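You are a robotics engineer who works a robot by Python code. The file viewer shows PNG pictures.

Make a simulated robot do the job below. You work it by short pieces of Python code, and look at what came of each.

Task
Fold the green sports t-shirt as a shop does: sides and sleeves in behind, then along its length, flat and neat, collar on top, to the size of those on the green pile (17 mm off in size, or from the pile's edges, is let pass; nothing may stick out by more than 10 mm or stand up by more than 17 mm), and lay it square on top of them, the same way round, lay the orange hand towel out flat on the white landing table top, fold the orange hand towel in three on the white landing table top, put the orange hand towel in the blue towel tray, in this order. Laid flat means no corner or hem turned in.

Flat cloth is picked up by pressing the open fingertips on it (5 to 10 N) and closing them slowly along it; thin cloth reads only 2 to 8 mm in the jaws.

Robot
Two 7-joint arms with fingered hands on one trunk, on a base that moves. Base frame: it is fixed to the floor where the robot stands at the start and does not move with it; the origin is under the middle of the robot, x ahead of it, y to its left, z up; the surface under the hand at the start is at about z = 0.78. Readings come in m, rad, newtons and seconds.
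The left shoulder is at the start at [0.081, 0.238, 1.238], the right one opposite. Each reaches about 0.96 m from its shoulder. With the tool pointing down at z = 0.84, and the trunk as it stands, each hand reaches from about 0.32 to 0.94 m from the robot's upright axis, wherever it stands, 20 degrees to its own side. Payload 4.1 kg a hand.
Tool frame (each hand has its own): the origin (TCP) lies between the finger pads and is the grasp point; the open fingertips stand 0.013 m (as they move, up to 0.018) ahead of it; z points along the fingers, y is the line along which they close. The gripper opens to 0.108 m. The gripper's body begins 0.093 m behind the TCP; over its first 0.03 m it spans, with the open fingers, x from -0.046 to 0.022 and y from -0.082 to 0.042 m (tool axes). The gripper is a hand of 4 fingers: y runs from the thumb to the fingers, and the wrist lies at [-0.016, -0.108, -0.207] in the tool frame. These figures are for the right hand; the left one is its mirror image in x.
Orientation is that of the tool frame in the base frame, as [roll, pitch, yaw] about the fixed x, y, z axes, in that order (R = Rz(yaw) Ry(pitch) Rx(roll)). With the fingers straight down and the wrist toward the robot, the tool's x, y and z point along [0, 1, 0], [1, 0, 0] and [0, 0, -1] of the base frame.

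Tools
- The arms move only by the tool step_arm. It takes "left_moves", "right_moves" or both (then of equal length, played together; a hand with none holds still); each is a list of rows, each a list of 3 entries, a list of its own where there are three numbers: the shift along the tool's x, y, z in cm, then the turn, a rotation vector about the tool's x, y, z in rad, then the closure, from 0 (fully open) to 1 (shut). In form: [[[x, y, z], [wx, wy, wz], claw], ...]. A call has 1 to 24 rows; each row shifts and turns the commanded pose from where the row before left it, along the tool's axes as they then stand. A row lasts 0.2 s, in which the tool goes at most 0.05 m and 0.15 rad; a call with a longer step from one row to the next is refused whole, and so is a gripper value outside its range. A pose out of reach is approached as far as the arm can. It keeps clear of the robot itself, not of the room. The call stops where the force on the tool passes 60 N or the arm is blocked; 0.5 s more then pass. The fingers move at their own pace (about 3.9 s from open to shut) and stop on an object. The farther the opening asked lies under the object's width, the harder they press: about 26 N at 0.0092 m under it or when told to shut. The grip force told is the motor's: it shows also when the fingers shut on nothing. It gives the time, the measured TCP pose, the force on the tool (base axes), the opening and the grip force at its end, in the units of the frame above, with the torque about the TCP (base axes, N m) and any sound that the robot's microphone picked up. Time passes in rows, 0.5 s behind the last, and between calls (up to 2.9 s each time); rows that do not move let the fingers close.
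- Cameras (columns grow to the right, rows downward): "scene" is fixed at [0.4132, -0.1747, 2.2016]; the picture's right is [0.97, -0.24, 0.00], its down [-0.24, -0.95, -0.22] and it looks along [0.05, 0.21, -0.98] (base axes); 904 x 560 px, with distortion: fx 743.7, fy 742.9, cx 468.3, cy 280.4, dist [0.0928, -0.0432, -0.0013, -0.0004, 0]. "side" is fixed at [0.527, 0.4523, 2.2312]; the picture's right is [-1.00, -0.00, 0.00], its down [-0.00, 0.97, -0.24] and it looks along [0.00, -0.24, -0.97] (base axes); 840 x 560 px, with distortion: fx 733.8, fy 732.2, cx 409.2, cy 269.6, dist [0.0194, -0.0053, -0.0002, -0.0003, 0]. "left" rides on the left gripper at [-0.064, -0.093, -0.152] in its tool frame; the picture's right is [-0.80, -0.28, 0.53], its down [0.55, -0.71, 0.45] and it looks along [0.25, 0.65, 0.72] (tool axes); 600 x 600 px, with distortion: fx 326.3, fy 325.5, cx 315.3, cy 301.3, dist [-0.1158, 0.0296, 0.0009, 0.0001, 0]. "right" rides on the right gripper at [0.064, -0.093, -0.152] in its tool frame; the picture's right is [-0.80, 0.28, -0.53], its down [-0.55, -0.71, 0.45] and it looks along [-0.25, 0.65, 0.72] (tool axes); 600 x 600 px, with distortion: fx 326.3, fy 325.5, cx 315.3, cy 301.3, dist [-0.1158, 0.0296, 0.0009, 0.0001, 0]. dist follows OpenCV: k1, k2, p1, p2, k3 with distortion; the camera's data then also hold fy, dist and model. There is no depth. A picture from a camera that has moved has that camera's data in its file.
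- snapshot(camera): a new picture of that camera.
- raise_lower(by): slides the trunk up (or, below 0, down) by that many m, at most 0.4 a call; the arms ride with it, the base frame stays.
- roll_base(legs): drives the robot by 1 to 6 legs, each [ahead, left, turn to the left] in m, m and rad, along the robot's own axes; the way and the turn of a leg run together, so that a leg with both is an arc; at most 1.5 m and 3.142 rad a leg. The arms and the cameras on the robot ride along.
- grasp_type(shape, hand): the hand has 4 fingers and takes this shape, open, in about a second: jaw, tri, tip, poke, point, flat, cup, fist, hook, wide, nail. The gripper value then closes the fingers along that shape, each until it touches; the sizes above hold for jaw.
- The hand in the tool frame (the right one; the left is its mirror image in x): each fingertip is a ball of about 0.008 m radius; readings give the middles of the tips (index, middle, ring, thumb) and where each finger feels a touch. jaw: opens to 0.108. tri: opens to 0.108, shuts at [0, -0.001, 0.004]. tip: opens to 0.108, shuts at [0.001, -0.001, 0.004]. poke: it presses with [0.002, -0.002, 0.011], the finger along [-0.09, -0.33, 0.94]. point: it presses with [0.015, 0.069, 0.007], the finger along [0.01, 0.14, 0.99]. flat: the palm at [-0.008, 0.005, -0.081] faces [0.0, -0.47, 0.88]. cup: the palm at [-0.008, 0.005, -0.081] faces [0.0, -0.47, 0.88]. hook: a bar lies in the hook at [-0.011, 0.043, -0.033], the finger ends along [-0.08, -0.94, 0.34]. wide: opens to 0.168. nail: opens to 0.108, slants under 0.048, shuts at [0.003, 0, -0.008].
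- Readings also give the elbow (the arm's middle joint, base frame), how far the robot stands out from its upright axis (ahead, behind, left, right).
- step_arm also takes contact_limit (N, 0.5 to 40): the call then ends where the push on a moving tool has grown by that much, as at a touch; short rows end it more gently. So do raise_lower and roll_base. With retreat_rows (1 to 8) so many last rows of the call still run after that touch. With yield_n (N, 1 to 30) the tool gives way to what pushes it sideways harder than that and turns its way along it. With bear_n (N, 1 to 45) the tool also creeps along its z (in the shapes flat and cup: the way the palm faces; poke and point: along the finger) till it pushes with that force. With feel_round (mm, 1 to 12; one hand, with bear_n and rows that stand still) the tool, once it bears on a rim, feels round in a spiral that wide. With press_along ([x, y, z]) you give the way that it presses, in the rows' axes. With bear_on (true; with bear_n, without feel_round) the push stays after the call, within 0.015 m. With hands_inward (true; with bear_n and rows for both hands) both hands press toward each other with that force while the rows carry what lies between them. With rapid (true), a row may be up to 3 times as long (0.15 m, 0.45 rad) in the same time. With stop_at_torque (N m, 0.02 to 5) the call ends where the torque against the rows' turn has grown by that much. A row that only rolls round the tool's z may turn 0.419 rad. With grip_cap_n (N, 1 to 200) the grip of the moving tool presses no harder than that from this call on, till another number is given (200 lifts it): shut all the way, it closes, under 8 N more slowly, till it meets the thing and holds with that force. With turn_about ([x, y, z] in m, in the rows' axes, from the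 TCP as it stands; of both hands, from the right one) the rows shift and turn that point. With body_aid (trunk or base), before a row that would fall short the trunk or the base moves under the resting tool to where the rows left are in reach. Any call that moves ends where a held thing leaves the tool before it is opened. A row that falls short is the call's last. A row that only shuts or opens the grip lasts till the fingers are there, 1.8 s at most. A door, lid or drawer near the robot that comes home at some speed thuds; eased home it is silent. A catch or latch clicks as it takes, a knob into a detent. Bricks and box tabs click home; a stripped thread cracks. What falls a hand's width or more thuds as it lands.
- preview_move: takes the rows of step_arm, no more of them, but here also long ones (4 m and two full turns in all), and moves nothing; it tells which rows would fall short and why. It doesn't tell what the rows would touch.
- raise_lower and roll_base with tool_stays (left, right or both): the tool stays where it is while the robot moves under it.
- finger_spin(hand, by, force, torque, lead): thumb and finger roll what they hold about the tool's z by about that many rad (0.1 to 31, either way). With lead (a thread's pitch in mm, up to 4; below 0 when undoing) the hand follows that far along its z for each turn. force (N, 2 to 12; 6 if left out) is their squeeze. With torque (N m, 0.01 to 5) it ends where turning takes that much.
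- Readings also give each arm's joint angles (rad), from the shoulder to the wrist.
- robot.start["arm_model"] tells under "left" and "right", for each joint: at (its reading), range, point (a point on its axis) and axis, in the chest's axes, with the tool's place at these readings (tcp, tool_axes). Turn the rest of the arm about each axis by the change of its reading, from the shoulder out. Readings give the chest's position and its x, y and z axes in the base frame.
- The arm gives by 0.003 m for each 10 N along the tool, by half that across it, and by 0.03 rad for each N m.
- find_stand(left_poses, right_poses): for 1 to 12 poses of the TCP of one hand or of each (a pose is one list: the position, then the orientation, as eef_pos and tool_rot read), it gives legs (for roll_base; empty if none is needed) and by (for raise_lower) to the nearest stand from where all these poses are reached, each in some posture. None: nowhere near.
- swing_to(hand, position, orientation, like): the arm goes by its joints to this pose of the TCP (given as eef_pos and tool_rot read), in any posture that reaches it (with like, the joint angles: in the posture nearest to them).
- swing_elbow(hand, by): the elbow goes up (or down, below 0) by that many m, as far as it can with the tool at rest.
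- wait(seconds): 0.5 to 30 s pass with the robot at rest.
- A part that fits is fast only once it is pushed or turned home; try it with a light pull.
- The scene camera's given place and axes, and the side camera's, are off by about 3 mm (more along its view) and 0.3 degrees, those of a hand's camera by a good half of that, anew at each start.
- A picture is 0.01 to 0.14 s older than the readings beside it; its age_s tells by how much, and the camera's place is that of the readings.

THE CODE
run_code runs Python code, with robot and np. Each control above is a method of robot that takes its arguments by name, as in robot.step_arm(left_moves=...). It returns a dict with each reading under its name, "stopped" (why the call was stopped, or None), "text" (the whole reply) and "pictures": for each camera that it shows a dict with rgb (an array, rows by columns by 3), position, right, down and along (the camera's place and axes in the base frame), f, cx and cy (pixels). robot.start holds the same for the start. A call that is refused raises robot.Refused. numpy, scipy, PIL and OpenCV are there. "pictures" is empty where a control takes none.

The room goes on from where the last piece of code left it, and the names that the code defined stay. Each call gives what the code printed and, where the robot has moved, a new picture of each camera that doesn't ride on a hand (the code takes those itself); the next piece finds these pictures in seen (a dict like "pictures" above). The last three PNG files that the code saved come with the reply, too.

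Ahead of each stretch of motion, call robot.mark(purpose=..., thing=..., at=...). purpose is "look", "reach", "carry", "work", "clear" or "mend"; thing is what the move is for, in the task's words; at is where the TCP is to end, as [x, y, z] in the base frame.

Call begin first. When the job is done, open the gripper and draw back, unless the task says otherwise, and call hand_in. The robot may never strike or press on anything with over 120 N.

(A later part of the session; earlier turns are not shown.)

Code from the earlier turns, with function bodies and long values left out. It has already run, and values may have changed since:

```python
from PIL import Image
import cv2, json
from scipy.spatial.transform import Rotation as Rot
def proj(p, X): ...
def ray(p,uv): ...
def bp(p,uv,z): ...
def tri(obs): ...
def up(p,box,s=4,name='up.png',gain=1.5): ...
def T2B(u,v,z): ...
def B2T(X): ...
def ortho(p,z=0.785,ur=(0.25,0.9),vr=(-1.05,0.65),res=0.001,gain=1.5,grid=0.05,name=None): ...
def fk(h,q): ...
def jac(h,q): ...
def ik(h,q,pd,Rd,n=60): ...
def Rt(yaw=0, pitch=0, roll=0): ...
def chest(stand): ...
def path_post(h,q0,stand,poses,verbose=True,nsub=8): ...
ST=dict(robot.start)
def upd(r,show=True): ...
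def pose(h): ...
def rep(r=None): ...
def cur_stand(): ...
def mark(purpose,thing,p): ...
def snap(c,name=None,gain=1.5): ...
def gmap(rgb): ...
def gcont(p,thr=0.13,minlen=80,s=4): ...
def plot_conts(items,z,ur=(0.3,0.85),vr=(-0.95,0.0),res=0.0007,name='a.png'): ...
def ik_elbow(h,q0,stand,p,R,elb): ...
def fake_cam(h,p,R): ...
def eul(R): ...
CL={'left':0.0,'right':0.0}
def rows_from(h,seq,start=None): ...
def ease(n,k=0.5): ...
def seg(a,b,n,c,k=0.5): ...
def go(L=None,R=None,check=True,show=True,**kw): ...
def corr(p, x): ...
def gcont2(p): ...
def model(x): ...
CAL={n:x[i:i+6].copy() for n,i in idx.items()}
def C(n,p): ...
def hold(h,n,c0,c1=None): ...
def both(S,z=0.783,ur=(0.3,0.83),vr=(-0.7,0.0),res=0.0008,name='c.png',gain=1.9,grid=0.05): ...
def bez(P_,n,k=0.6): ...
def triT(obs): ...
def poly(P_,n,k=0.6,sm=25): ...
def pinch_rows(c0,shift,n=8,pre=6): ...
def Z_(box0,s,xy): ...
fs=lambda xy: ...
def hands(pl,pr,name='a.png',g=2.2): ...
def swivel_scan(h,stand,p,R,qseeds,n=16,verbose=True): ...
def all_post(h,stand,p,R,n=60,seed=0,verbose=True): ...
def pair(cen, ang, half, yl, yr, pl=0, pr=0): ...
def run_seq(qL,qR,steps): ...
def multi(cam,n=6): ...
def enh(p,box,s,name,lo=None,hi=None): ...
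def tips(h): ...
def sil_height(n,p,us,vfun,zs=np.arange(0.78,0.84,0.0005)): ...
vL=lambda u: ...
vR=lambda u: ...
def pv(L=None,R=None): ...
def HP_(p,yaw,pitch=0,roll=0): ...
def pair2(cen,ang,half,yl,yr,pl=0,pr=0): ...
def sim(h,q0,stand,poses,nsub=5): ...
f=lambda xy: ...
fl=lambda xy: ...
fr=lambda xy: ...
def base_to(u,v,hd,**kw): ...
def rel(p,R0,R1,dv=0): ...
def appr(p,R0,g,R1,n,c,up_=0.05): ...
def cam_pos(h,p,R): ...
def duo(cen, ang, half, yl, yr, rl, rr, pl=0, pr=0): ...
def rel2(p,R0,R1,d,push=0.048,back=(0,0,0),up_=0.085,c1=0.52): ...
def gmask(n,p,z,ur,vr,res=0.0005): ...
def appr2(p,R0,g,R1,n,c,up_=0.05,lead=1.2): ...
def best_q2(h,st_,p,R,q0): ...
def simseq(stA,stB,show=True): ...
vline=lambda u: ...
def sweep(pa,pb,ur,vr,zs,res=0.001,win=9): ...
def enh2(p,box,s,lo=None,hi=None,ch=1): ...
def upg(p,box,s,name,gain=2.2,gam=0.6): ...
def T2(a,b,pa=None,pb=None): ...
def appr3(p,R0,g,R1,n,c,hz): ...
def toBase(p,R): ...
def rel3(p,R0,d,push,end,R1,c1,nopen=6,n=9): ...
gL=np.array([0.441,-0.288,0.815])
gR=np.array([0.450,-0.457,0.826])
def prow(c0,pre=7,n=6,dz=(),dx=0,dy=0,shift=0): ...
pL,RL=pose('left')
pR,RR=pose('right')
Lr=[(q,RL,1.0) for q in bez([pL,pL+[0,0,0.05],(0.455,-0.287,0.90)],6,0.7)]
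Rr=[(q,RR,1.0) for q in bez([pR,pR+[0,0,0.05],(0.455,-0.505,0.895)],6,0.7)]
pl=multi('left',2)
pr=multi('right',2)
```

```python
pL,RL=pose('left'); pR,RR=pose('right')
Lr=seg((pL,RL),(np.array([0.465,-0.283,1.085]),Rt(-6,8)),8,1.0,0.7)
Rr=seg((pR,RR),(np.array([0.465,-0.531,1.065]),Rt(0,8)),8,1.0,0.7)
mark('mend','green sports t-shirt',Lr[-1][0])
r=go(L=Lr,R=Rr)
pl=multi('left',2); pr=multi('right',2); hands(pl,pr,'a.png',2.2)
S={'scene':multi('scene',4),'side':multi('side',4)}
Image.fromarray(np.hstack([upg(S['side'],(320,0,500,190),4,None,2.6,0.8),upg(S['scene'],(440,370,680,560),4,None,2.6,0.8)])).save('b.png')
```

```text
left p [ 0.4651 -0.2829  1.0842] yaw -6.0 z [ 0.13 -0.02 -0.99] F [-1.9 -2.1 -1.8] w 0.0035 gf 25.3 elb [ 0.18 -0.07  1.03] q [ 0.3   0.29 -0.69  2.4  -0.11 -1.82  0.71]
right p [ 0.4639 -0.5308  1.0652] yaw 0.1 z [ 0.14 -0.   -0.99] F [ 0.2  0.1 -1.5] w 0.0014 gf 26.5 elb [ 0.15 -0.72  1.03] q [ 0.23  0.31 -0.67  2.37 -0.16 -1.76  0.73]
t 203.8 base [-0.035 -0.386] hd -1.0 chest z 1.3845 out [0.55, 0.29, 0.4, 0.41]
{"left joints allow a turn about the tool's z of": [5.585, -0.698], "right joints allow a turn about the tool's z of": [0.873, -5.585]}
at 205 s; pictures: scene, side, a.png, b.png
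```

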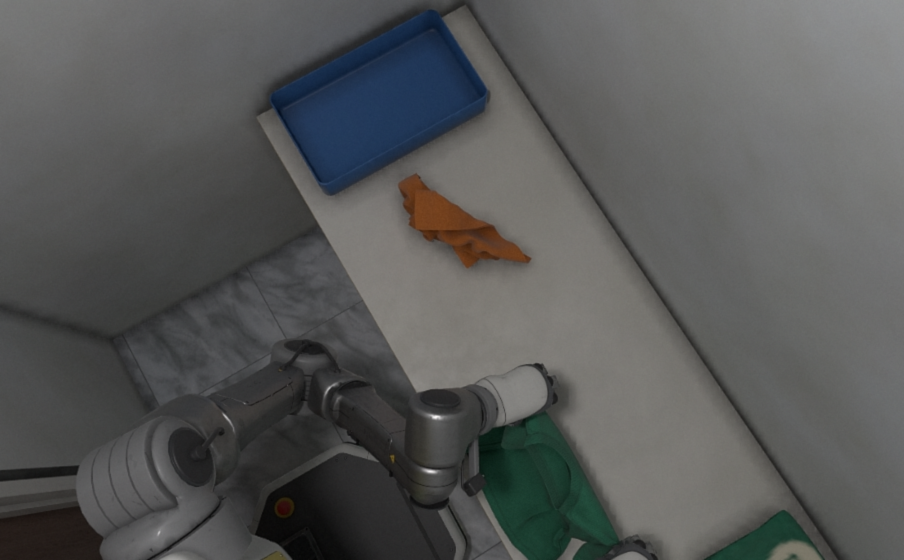

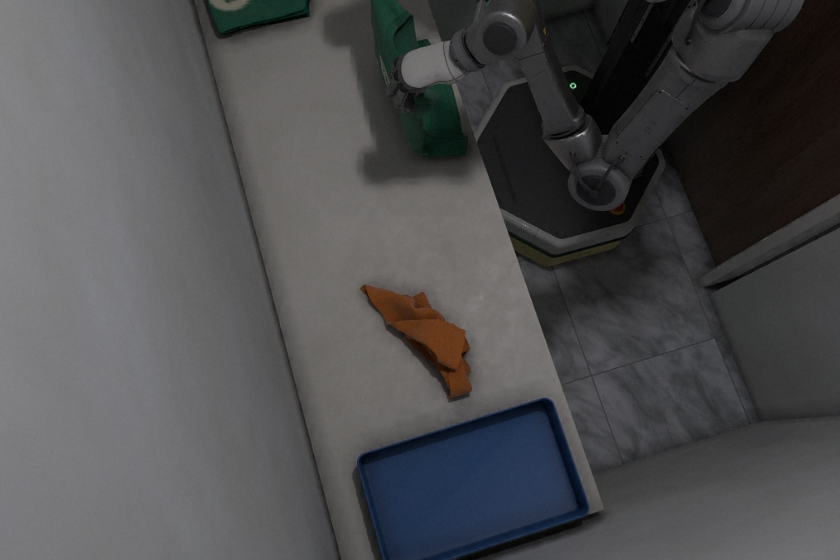

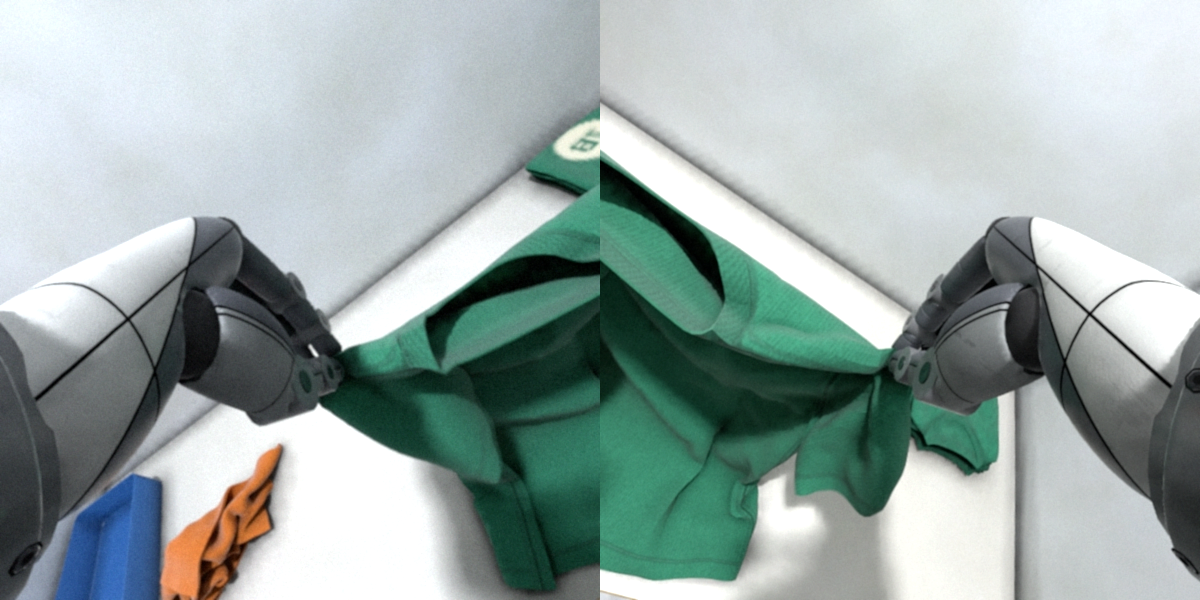

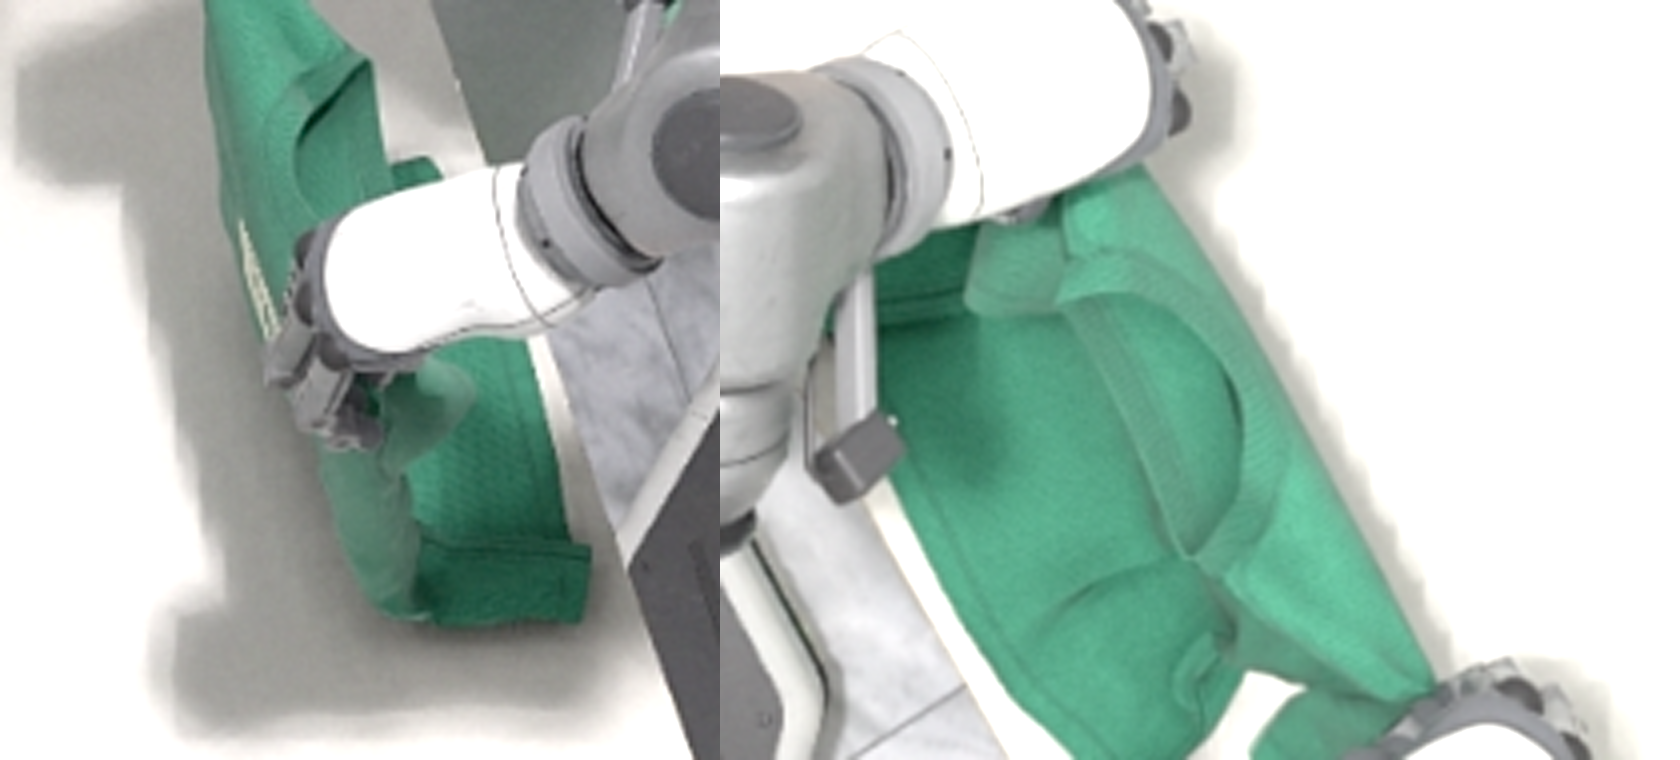

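```python
pL,RL=pose('left'); pR,RR=pose('right')
def path(P_,R0,R1,n,c=1.0,k=0.6,sm=20,rs=None):
    Q=poly(P_,n,k,sm); rv=Rot.from_matrix(R0.T@R1).as_rotvec(); s=ease(n,0.6) if rs is None else rs
    cs=np.broadcast_to(c,(n,))
    return [(q[:3],R0@Rot.from_rotvec(rv*a).as_matrix(),float(c_)) for q,a,c_ in zip(Q,s,cs)]
Lr=path([pL,(0.59,-0.283,0.935),(0.68,-0.283,0.836),(0.716,-0.283,0.808)],RL,Rt(-6,-10),13)
Rr=path([pR,(0.578,-0.532,0.925),(0.662,-0.532,0.833),(0.696,-0.532,0.806)],RR,Rt(0,-10),13)
mark('mend','green sports t-shirt',Lr[-1][0])
r=go(L=Lr,R=Rr)
pl=multi('left',2); pr=multi('right',2); hands(pl,pr,'a.png',2.2)
S={'scene':multi('scene',4),'side':multi('side',4)}
both(S,0.788,(0.28,0.83),(-0.68,-0.16),0.0008,'o.png',2.0)
```

```text
left p [ 0.7184 -0.2816  0.8102] yaw -5.9 z [-0.16  0.02 -0.99] F [-3.  -2.2  0.3] w 0.0035 gf 25.7 elb [ 0.33 -0.16  1.12] q [ 0.76  0.12 -0.64  0.75  0.32 -0.9   0.56]
right p [ 0.6959 -0.5321  0.8062] yaw 0.0 z [-0.17  0.01 -0.99] F [ 0.8 -0.4 -0.9] w 0.001 gf 25.7 elb [ 0.3  -0.64  1.1 ] q [ 0.68  0.15 -0.6   0.88  0.25 -0.97  0.62]
t 208.3 base [-0.035 -0.386] hd -1.0 chest z 1.3852 out [0.82, 0.29, 0.31, 0.33]
{"left joints allow a turn about the tool's z of": [0.524, -0.524], "right joints allow a turn about the tool's z of": [0.698, -0.698]}
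at 209 s; pictures: scene, side, a.png, o.png
```

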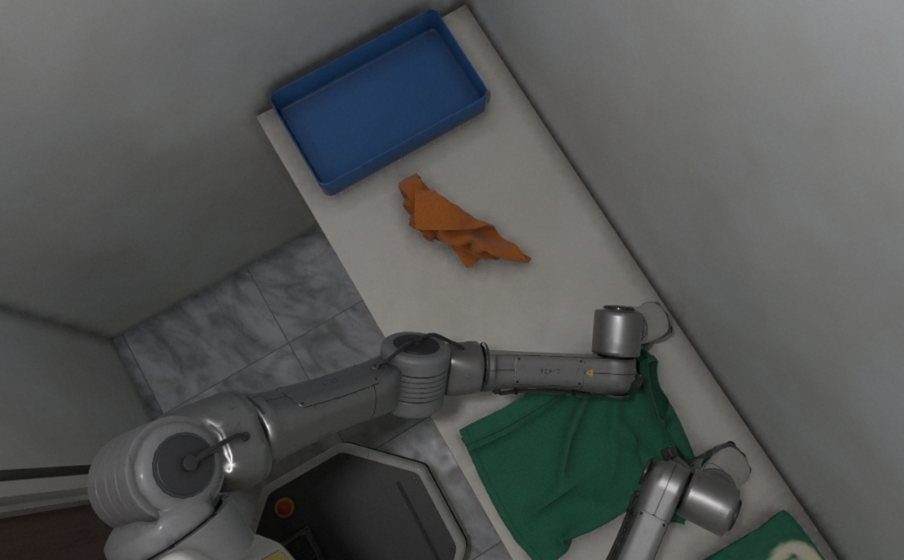

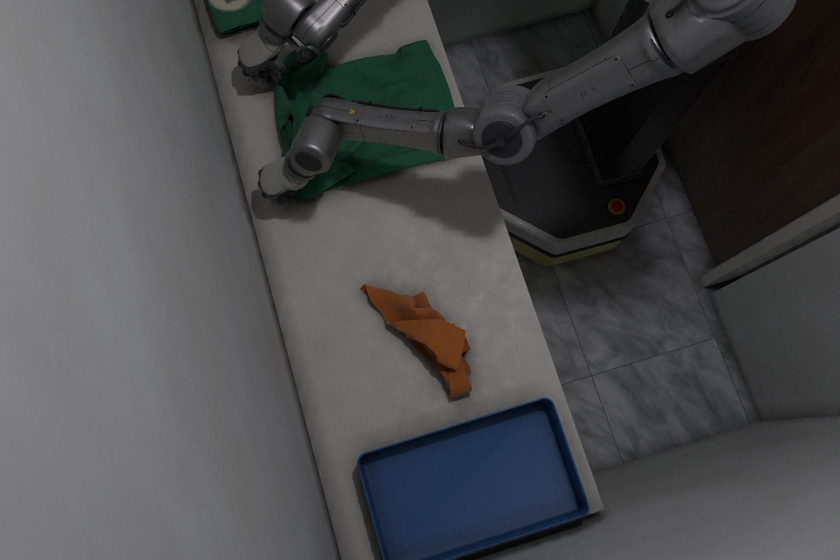

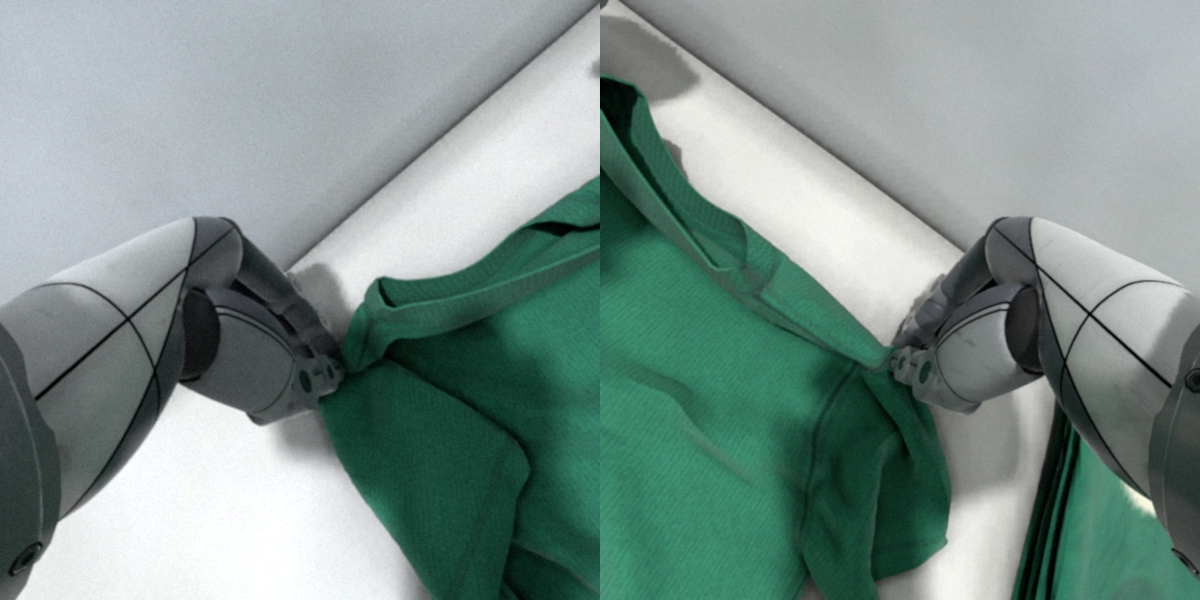

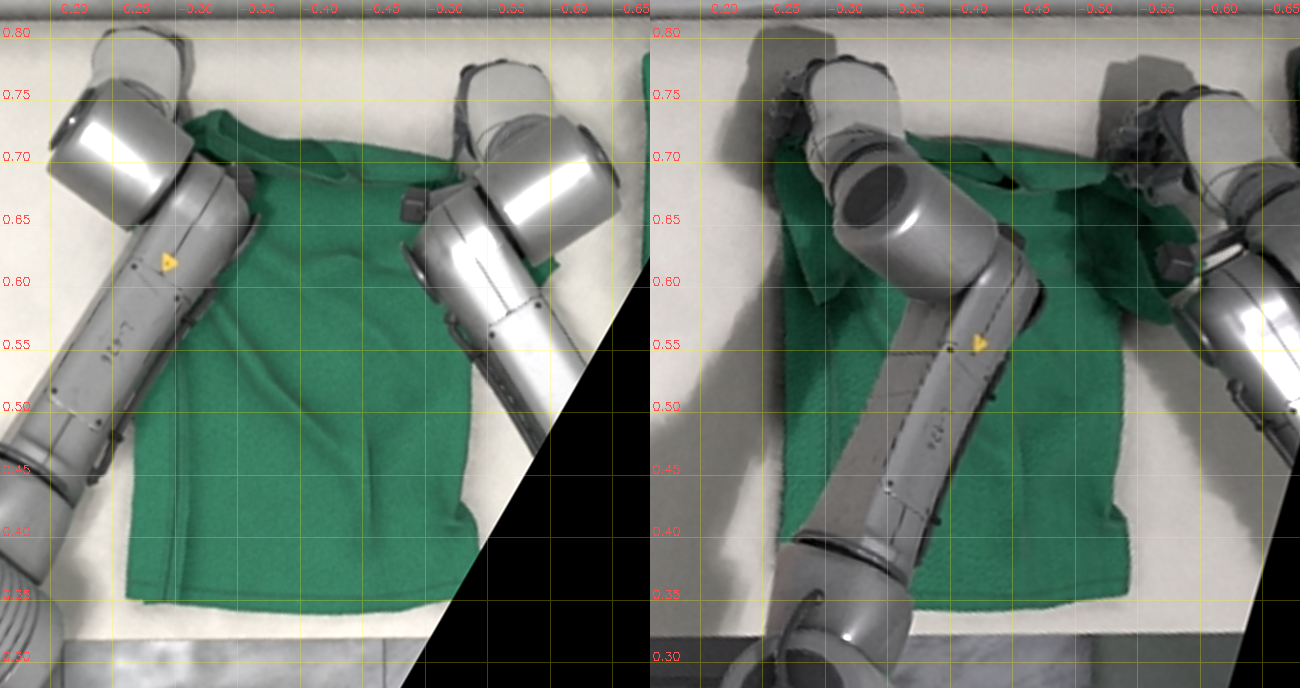

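```python
pL,RL=pose('left'); pR,RR=pose('right')
K=[(0.002,0,0,-10,0.93),(0.005,0,0,-8,0.87),(0.009,0.001,0,-5,0.82),(0.015,0.003,0.1,-1,0.78),(0.023,0.006,0.3,4,0.78),(0.032,0.009,0.55,9,0.78),(0.040,0.013,0.8,13,0.78),(0.045,0.02,0.95,15,0.78),(0.046,0.035,1,15,0.78),(0.040,0.055,0.8,13,0.76),(0.02,0.08,0,9,0.74),(-0.015,0.10,-1.5,5,0.74),(-0.05,0.11,-3,2,0.74),(-0.075,0.113,-4,0,0.74)]
Lr=[(pL+np.array([a,-0.012*w,b]),Rt(-6,pt),c) for a,b,w,pt,c in K]
Rr=[(pR+np.array([a*1.15 if a>0 else a,0.02*w,b]),Rt(0,pt),c) for a,b,w,pt,c in K]
mark('mend','green sports t-shirt',Lr[-1][0])
r=go(L=Lr,R=Rr)
pl=multi('left',2); pr=multi('right',2); hands(pl,pr,'a.png',2.2)
S={'scene':multi('scene',4),'side':multi('side',4)}
both(S,0.788,(0.28,0.83),(-0.68,-0.16),0.0008,'o.png',2.0)
```

```text
Traceback (most recent call last):
  File "code115", line 6, in <module>
    r=go(L=Lr,R=Rr)
  File "code11", line 23, in go
    r=upd(robot.step_arm(**a,**kw),show)
          ~~~~~~~~~~~~~~^^^^^^^^^^
Refused: row 12 steps farther than a row can; nothing moved
at 209 s; pictures: scene, side
```

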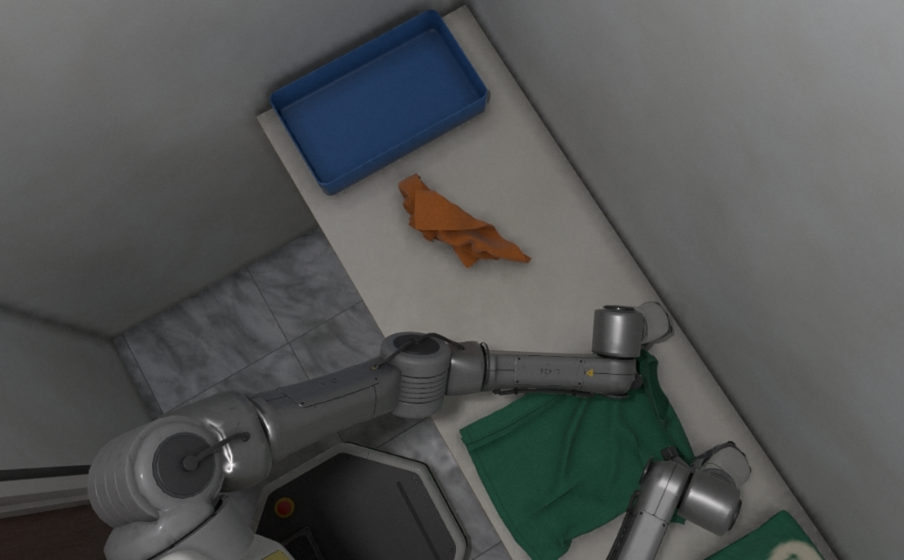

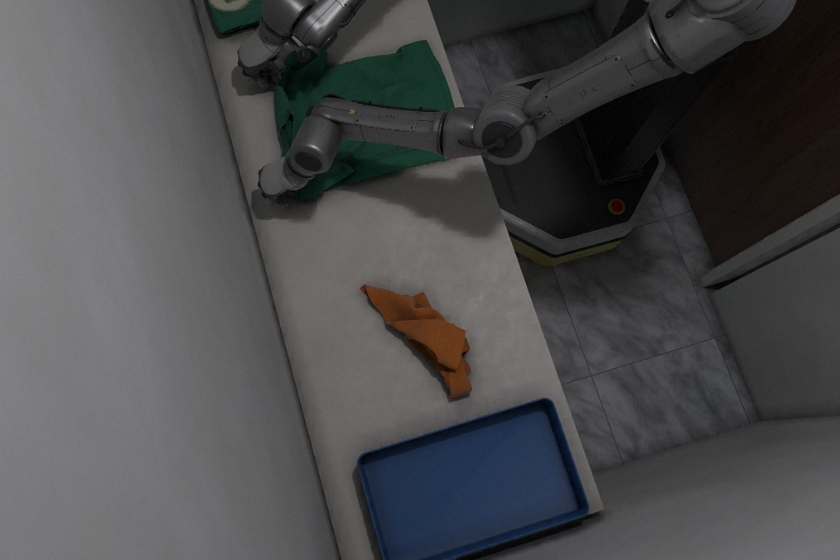

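```python
pL,RL=pose('left'); pR,RR=pose('right'); print(pL,pR,ST['left_gripper_width'],ST['right_gripper_width'])
K=[(0.002,0,0,-10,0.93),(0.005,0,0,-8,0.87),(0.009,0.001,0,-5,0.82),(0.015,0.003,0.1,-1,0.78),(0.023,0.006,0.3,4,0.78),(0.032,0.009,0.55,9,0.78),(0.040,0.013,0.8,13,0.78),(0.045,0.02,0.95,15,0.78),(0.046,0.035,1,15,0.78),(0.040,0.055,0.8,13,0.76),(0.022,0.078,0.2,10,0.74),(-0.004,0.096,-0.7,7,0.74),(-0.034,0.107,-1.8,4,0.74),(-0.06,0.112,-2.7,1.5,0.74),(-0.075,0.113,-3.2,0,0.74)]
Lr=[(pL+np.array([a,-0.016*w if w<0 else -0.012*w,b]),Rt(-6,pt),c) for a,b,w,pt,c in K]
Rr=[(pR+np.array([a*1.15 if a>0 else a,0.02*w,b]),Rt(0,pt),c) for a,b,w,pt,c in K]
mark('mend','green sports t-shirt',Lr[-1][0])
r=go(L=Lr,R=Rr)
pl=multi('left',2); pr=multi('right',2); hands(pl,pr,'a.png',2.2)
S={'scene':multi('scene',4),'side':multi('side',4)}
both(S,0.788,(0.28,0.83),(-0.68,-0.16),0.0008,'o.png',2.0)
```

```text
[ 0.71839876 -0.28157342  0.8102    ] [ 0.69589271 -0.53208436  0.8062    ] 0.0035 0.001
left p [ 0.6431 -0.2306  0.9235] yaw -6.0 z [ 0.  0. -1.] F [-1.  -0.9 -0.3] w 0.029 gf 0.1 elb [ 0.24 -0.04  1.07] q [ 0.45  0.38 -0.6   1.62  0.18 -1.23  0.67]
right p [ 0.6214 -0.5958  0.9199] yaw -0.2 z [-0. -0. -1.] F [ 2.1  0.3 -1.2] w 0.0248 gf 0.1 elb [ 0.21 -0.76  1.07] q [ 0.4   0.43 -0.59  1.68  0.16 -1.25  0.73]
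t 212.1 base [-0.035 -0.386] hd -1.0 chest z 1.3848 out [0.74, 0.29, 0.43, 0.45]
{"left joints allow a turn about the tool's z of": [2.269, -2.269], "right joints allow a turn about the tool's z of": [2.618, -2.793]}
at 212 s; pictures: scene, side, a.png, o.png
```

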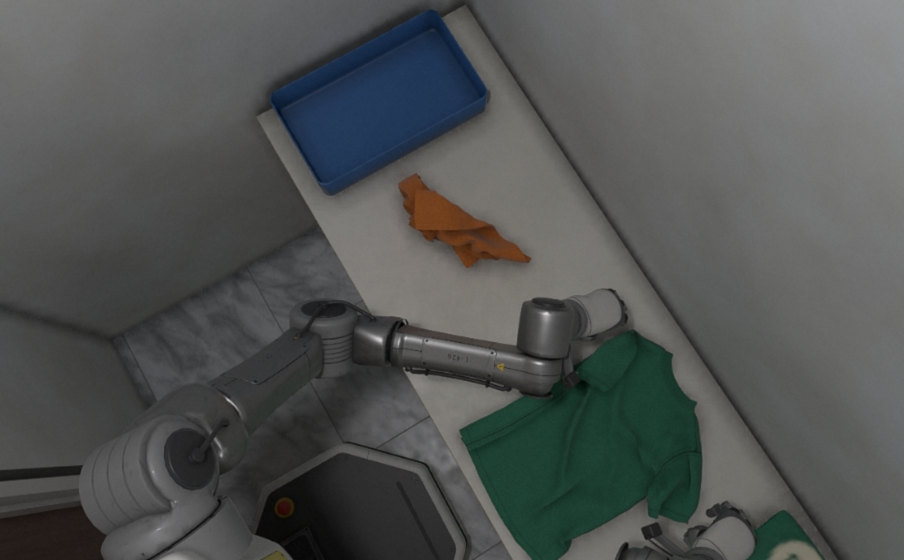

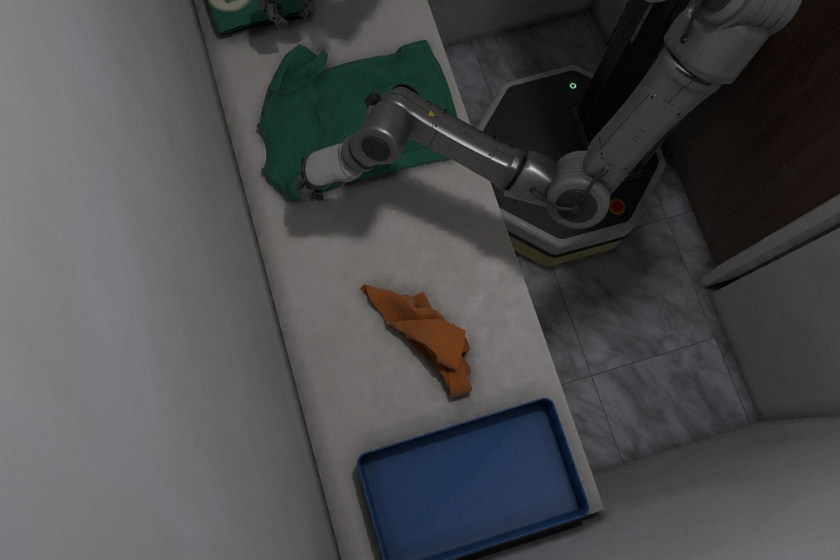

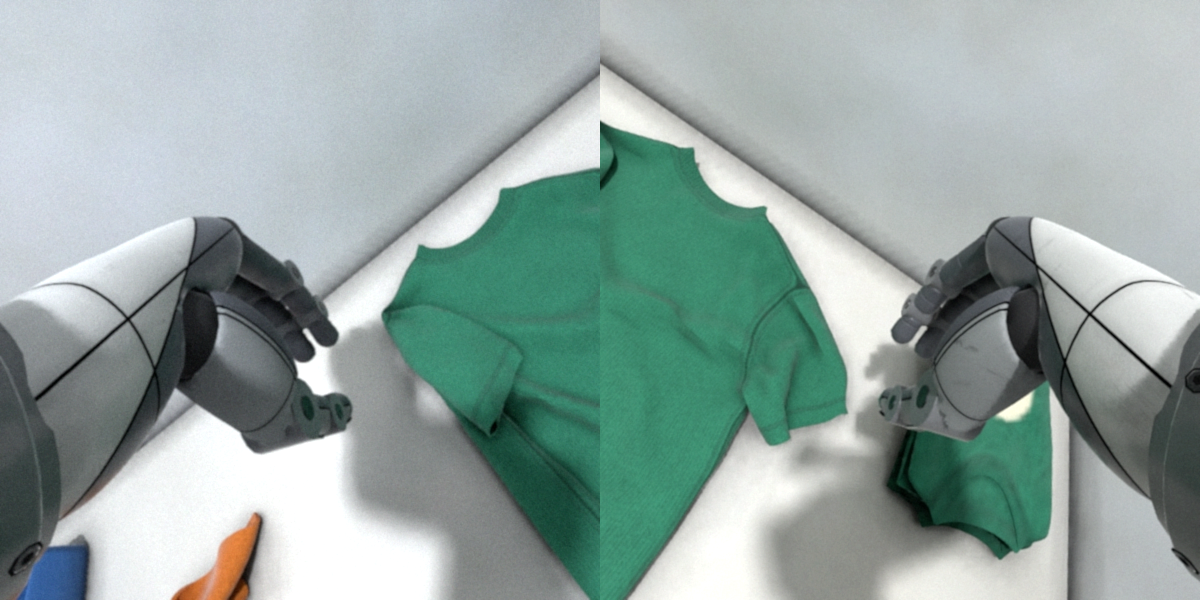

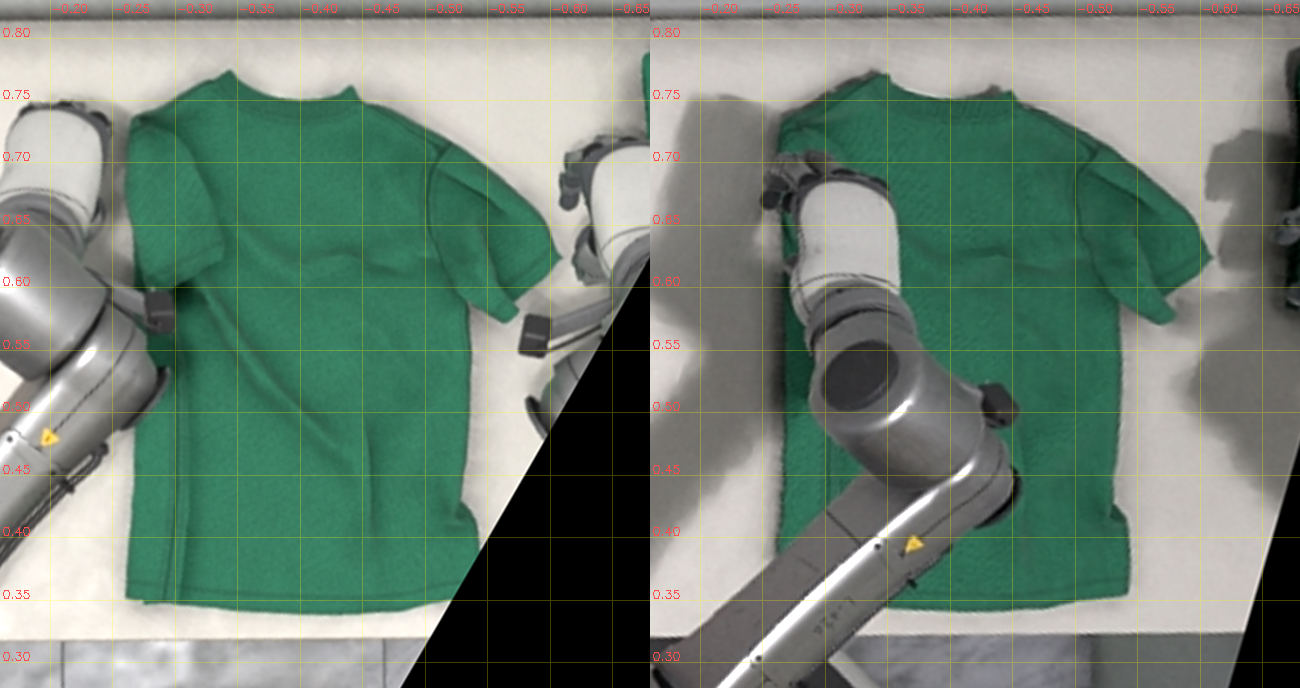

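```python
S={'scene':multi('scene',12),'side':multi('side',12)}
pl=multi('left',8); pr=multi('right',8)
def orth_e(n_,p_,z,ur,vr,res,grid=0.02,lo=None,hi=None):
    im=ortho(C(n_,p_) if n_ in CAL else p_,z=z,ur=ur,vr=vr,res=res,gain=1.0,grid=0).astype(np.float32)
    # redo in float for fine shading
    us=np.arange(ur[1],ur[0],-res); vs=np.arange(vr[1],vr[0],-res); uu,vv=np.meshgrid(us,vs,indexing='ij')
    uv=proj(C(n_,p_) if n_ in CAL else p_,T2B(uu,vv,np.full_like(uu,z))).astype(np.float32)
    im=cv2.remap(np.asarray(p_['rgb'],np.float32),uv[...,0],uv[...,1],cv2.INTER_CUBIC)
    m=(im[...,1]-im[...,0])/(im[...,1]+im[...,0]+5)>0.15
    g=np.log(np.maximum(im[...,1],1)+2); lo_,hi_=np.percentile(g[m],[1,99.7]) if m.sum()>50 else (2,5)
    o=np.clip((g-lo_)/(hi_-lo_),0,1)*235+15
    out=np.stack([o*0.75,o,o*0.8],-1); out[~m]=np.clip(im[~m]*1.3,0,255)*[1,0.9,0.9]
    out=np.ascontiguousarray(out.astype(np.uint8)); ov=out.copy()
    for u in np.arange(np.ceil(ur[0]/grid)*grid,ur[1],grid):
        r_=int(round((ur[1]-u)/res)); cv2.line(ov,(0,r_),(out.shape[1],r_),(255,255,0),1)
    for v in np.arange(np.ceil(vr[0]/grid)*grid,vr[1],grid):
        c=int(round((vr[1]-v)/res)); cv2.line(ov,(c,0),(c,out.shape[0]),(255,255,0),1)
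    out=cv2.addWeighted(ov,0.2,out,0.8,0)
    for u in np.arange(np.ceil(ur[0]/grid)*grid,ur[1],grid):
        r_=int(round((ur[1]-u)/res)); cv2.putText(out,f'{u:.2f}',(2,r_-2),0,0.4,(255,40,40),1)
    for v in np.arange(np.ceil(vr[0]/grid)*grid,vr[1],grid):
        c=int(round((vr[1]-v)/res)); cv2.putText(out,f'{abs(v):.2f}'[1:],(c+1,12),0,0.4,(255,40,40),1)
    return out
ur=(0.31,0.80); vr=(-0.63,-0.23)
Image.fromarray(np.hstack([orth_e('scene',S['scene'],0.787,ur,vr,0.0005),orth_e('side',S['side'],0.787,ur,vr,0.0005)])).save('a.png')
Image.fromarray(np.hstack([orth_e('left',pl,0.787,(0.45,0.80),vr,0.0005),orth_e('right',pr,0.787,(0.45,0.80),vr,0.0005)])).save('b.png')
```

```text
at 212 s; pictures: a.png, b.png
```

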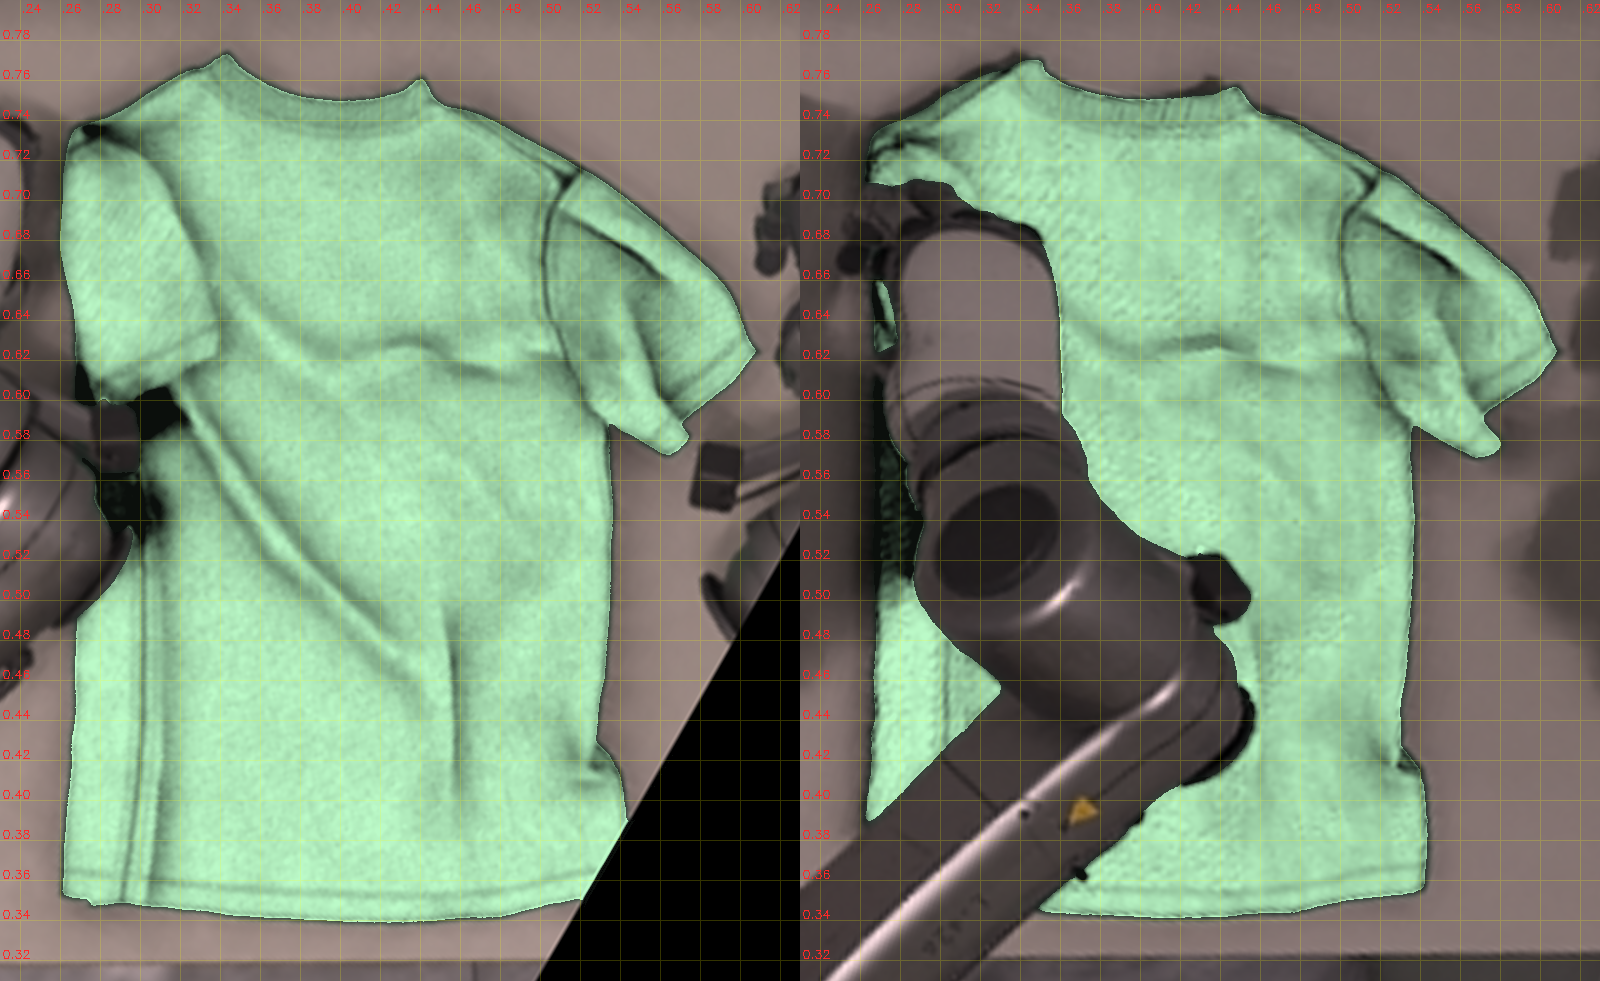

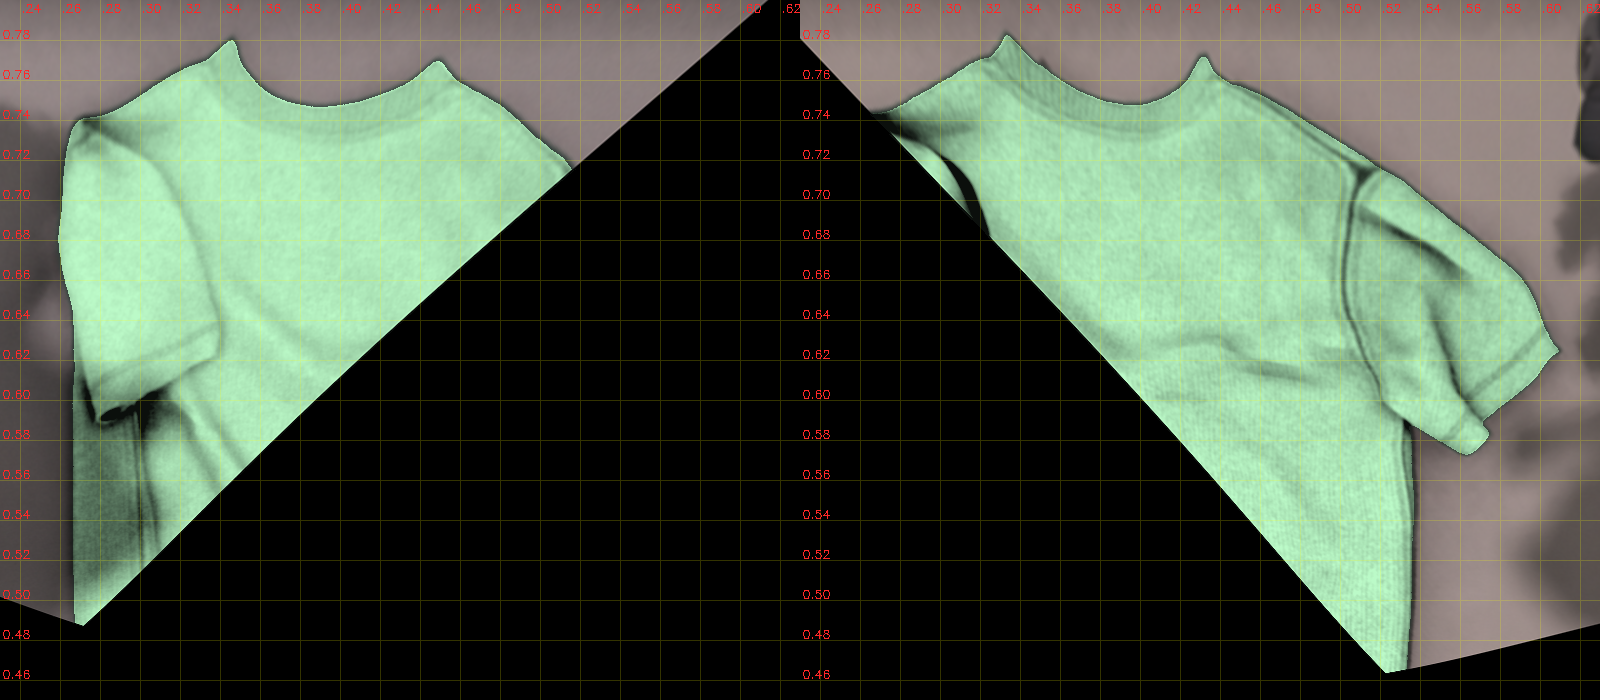

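```python
upg(pl,(370,280,560,470),5,'a.png',2.6,0.8)
upg(S['scene'],(560,315,660,410),9,'b.png',3.0,0.8)
def pxof(n_,p_,u,v,z): return proj(C(n_,p_) if n_ in CAL else p_,T2B(u,v,z))
for nm,sc_,lf in [('tip',(0.625,-0.340),(0.624,-0.339)),('low',(0.600,-0.281),(0.589,-0.278))]:
    a=pxof('scene',S['scene'],*sc_,0.787); b=pxof('left',pl,*lf,0.787)
    X,res=tri([(C('scene',S['scene']),a),(pl,b)]); print(nm,a,b,np.round(B2T(X),4),res)
```

```text
tip [604.99807359 392.15396265] [522.95066162 354.67108443] [ 0.625  -0.3407  0.7813] [array([-0.3,  0.5]), array([-1.5, -0.6])]
low [576.90829851 371.78143822] [489.19639792 436.80722505] [ 0.5027 -0.2879  1.3341] [array([0.2, 1.3]), array([-10489.2, -10436.8])]
at 212 s; pictures: a.png, b.png
```

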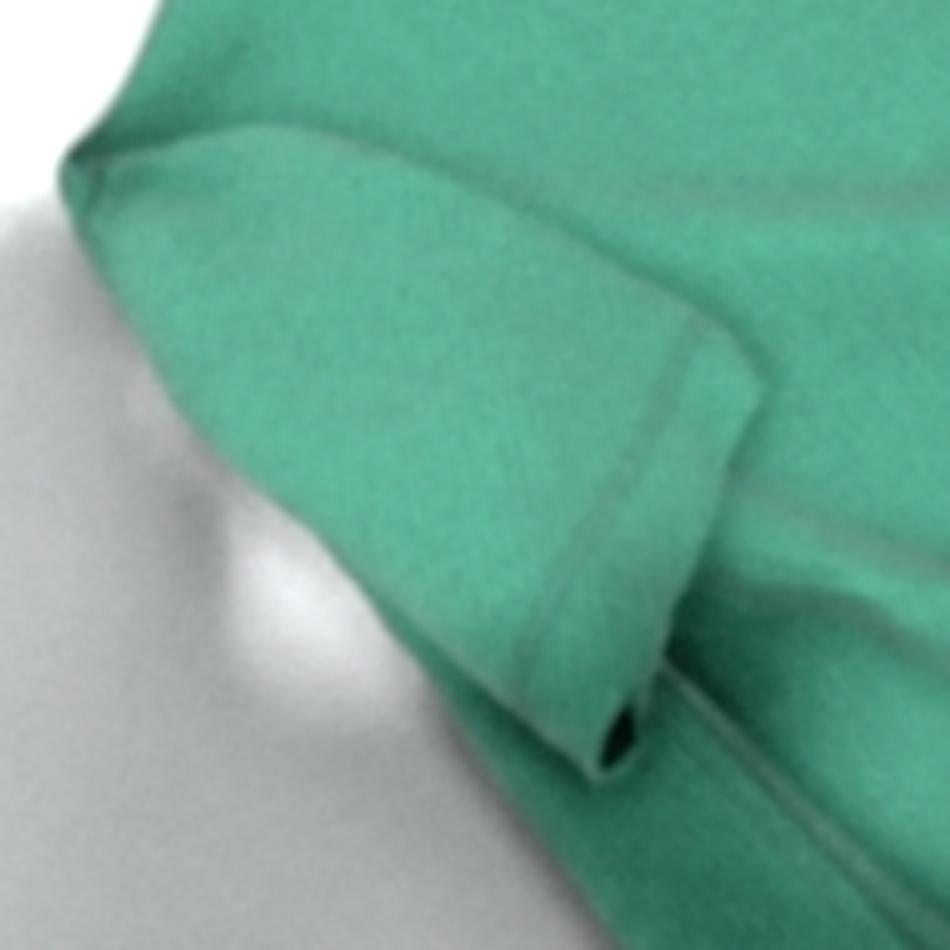

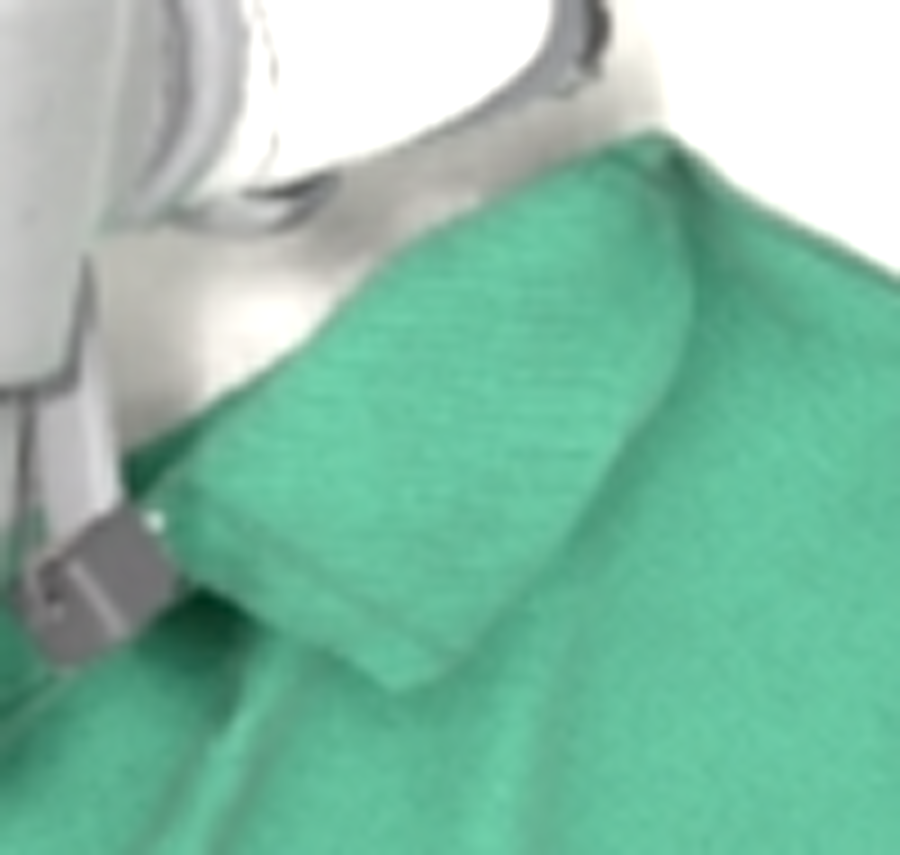

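```python
pL,RL=pose('left'); pR,RR=pose('right')
gL=np.array([0.376,-0.290,0.808]); gR=np.array([0.638,-0.315,0.816])
mark('mend','green sports t-shirt',gR)
r=go(L=appr(pL,RL,gL,Rt(0),11,0.79,0.04),R=appr(pR,RR,gR,Rt(25),11,0.79,0.04))
print(tips('left')); print(tips('right'))
pl=multi('left',2); pr=multi('right',2); hands(pl,pr,'a.png',2.2)
```

```text
left p [ 0.3755 -0.2896  0.8094] yaw 0.2 z [-0.01  0.   -1.  ] F [-4.7 -0.2  0.8] w 0.0224 gf 0.1 elb [ 0.01 -0.05  1.01] q [-0.11  0.31 -0.88  1.89 -0.42 -1.2   1.  ]
right p [ 0.637  -0.3153  0.816 ] yaw 25.3 z [-0.01 -0.   -1.  ] F [-0.  -0.5 -1. ] w 0.0231 gf 0.0 elb [ 0.29 -0.59  1.09] q [ 0.68  0.02 -0.96  1.    0.2  -0.82  0.66]
t 215.5 base [-0.035 -0.386] hd -1.0 chest z 1.3845 out [0.74, 0.29, 0.41, 0.31]
{"left joints allow a turn about the tool's z of": [1.92, -0.873], "right joints allow a turn about the tool's z of": [0.698, -0.873]}
[[ 0.39421095 -0.29887494  0.80537689]
 [ 0.39464387 -0.27927375  0.80561329]
 [ 0.39569957 -0.26107679  0.80904348]
 [ 0.35518394 -0.28891371  0.80691518]]
[[ 0.6504857  -0.29974526  0.81179436]
 [ 0.65920008 -0.31631002  0.81198989]
 [ 0.66600502 -0.33090145  0.8151904 ]
 [ 0.62018302 -0.32523704  0.81380853]]
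at 216 s; pictures: scene, side, a.png
```

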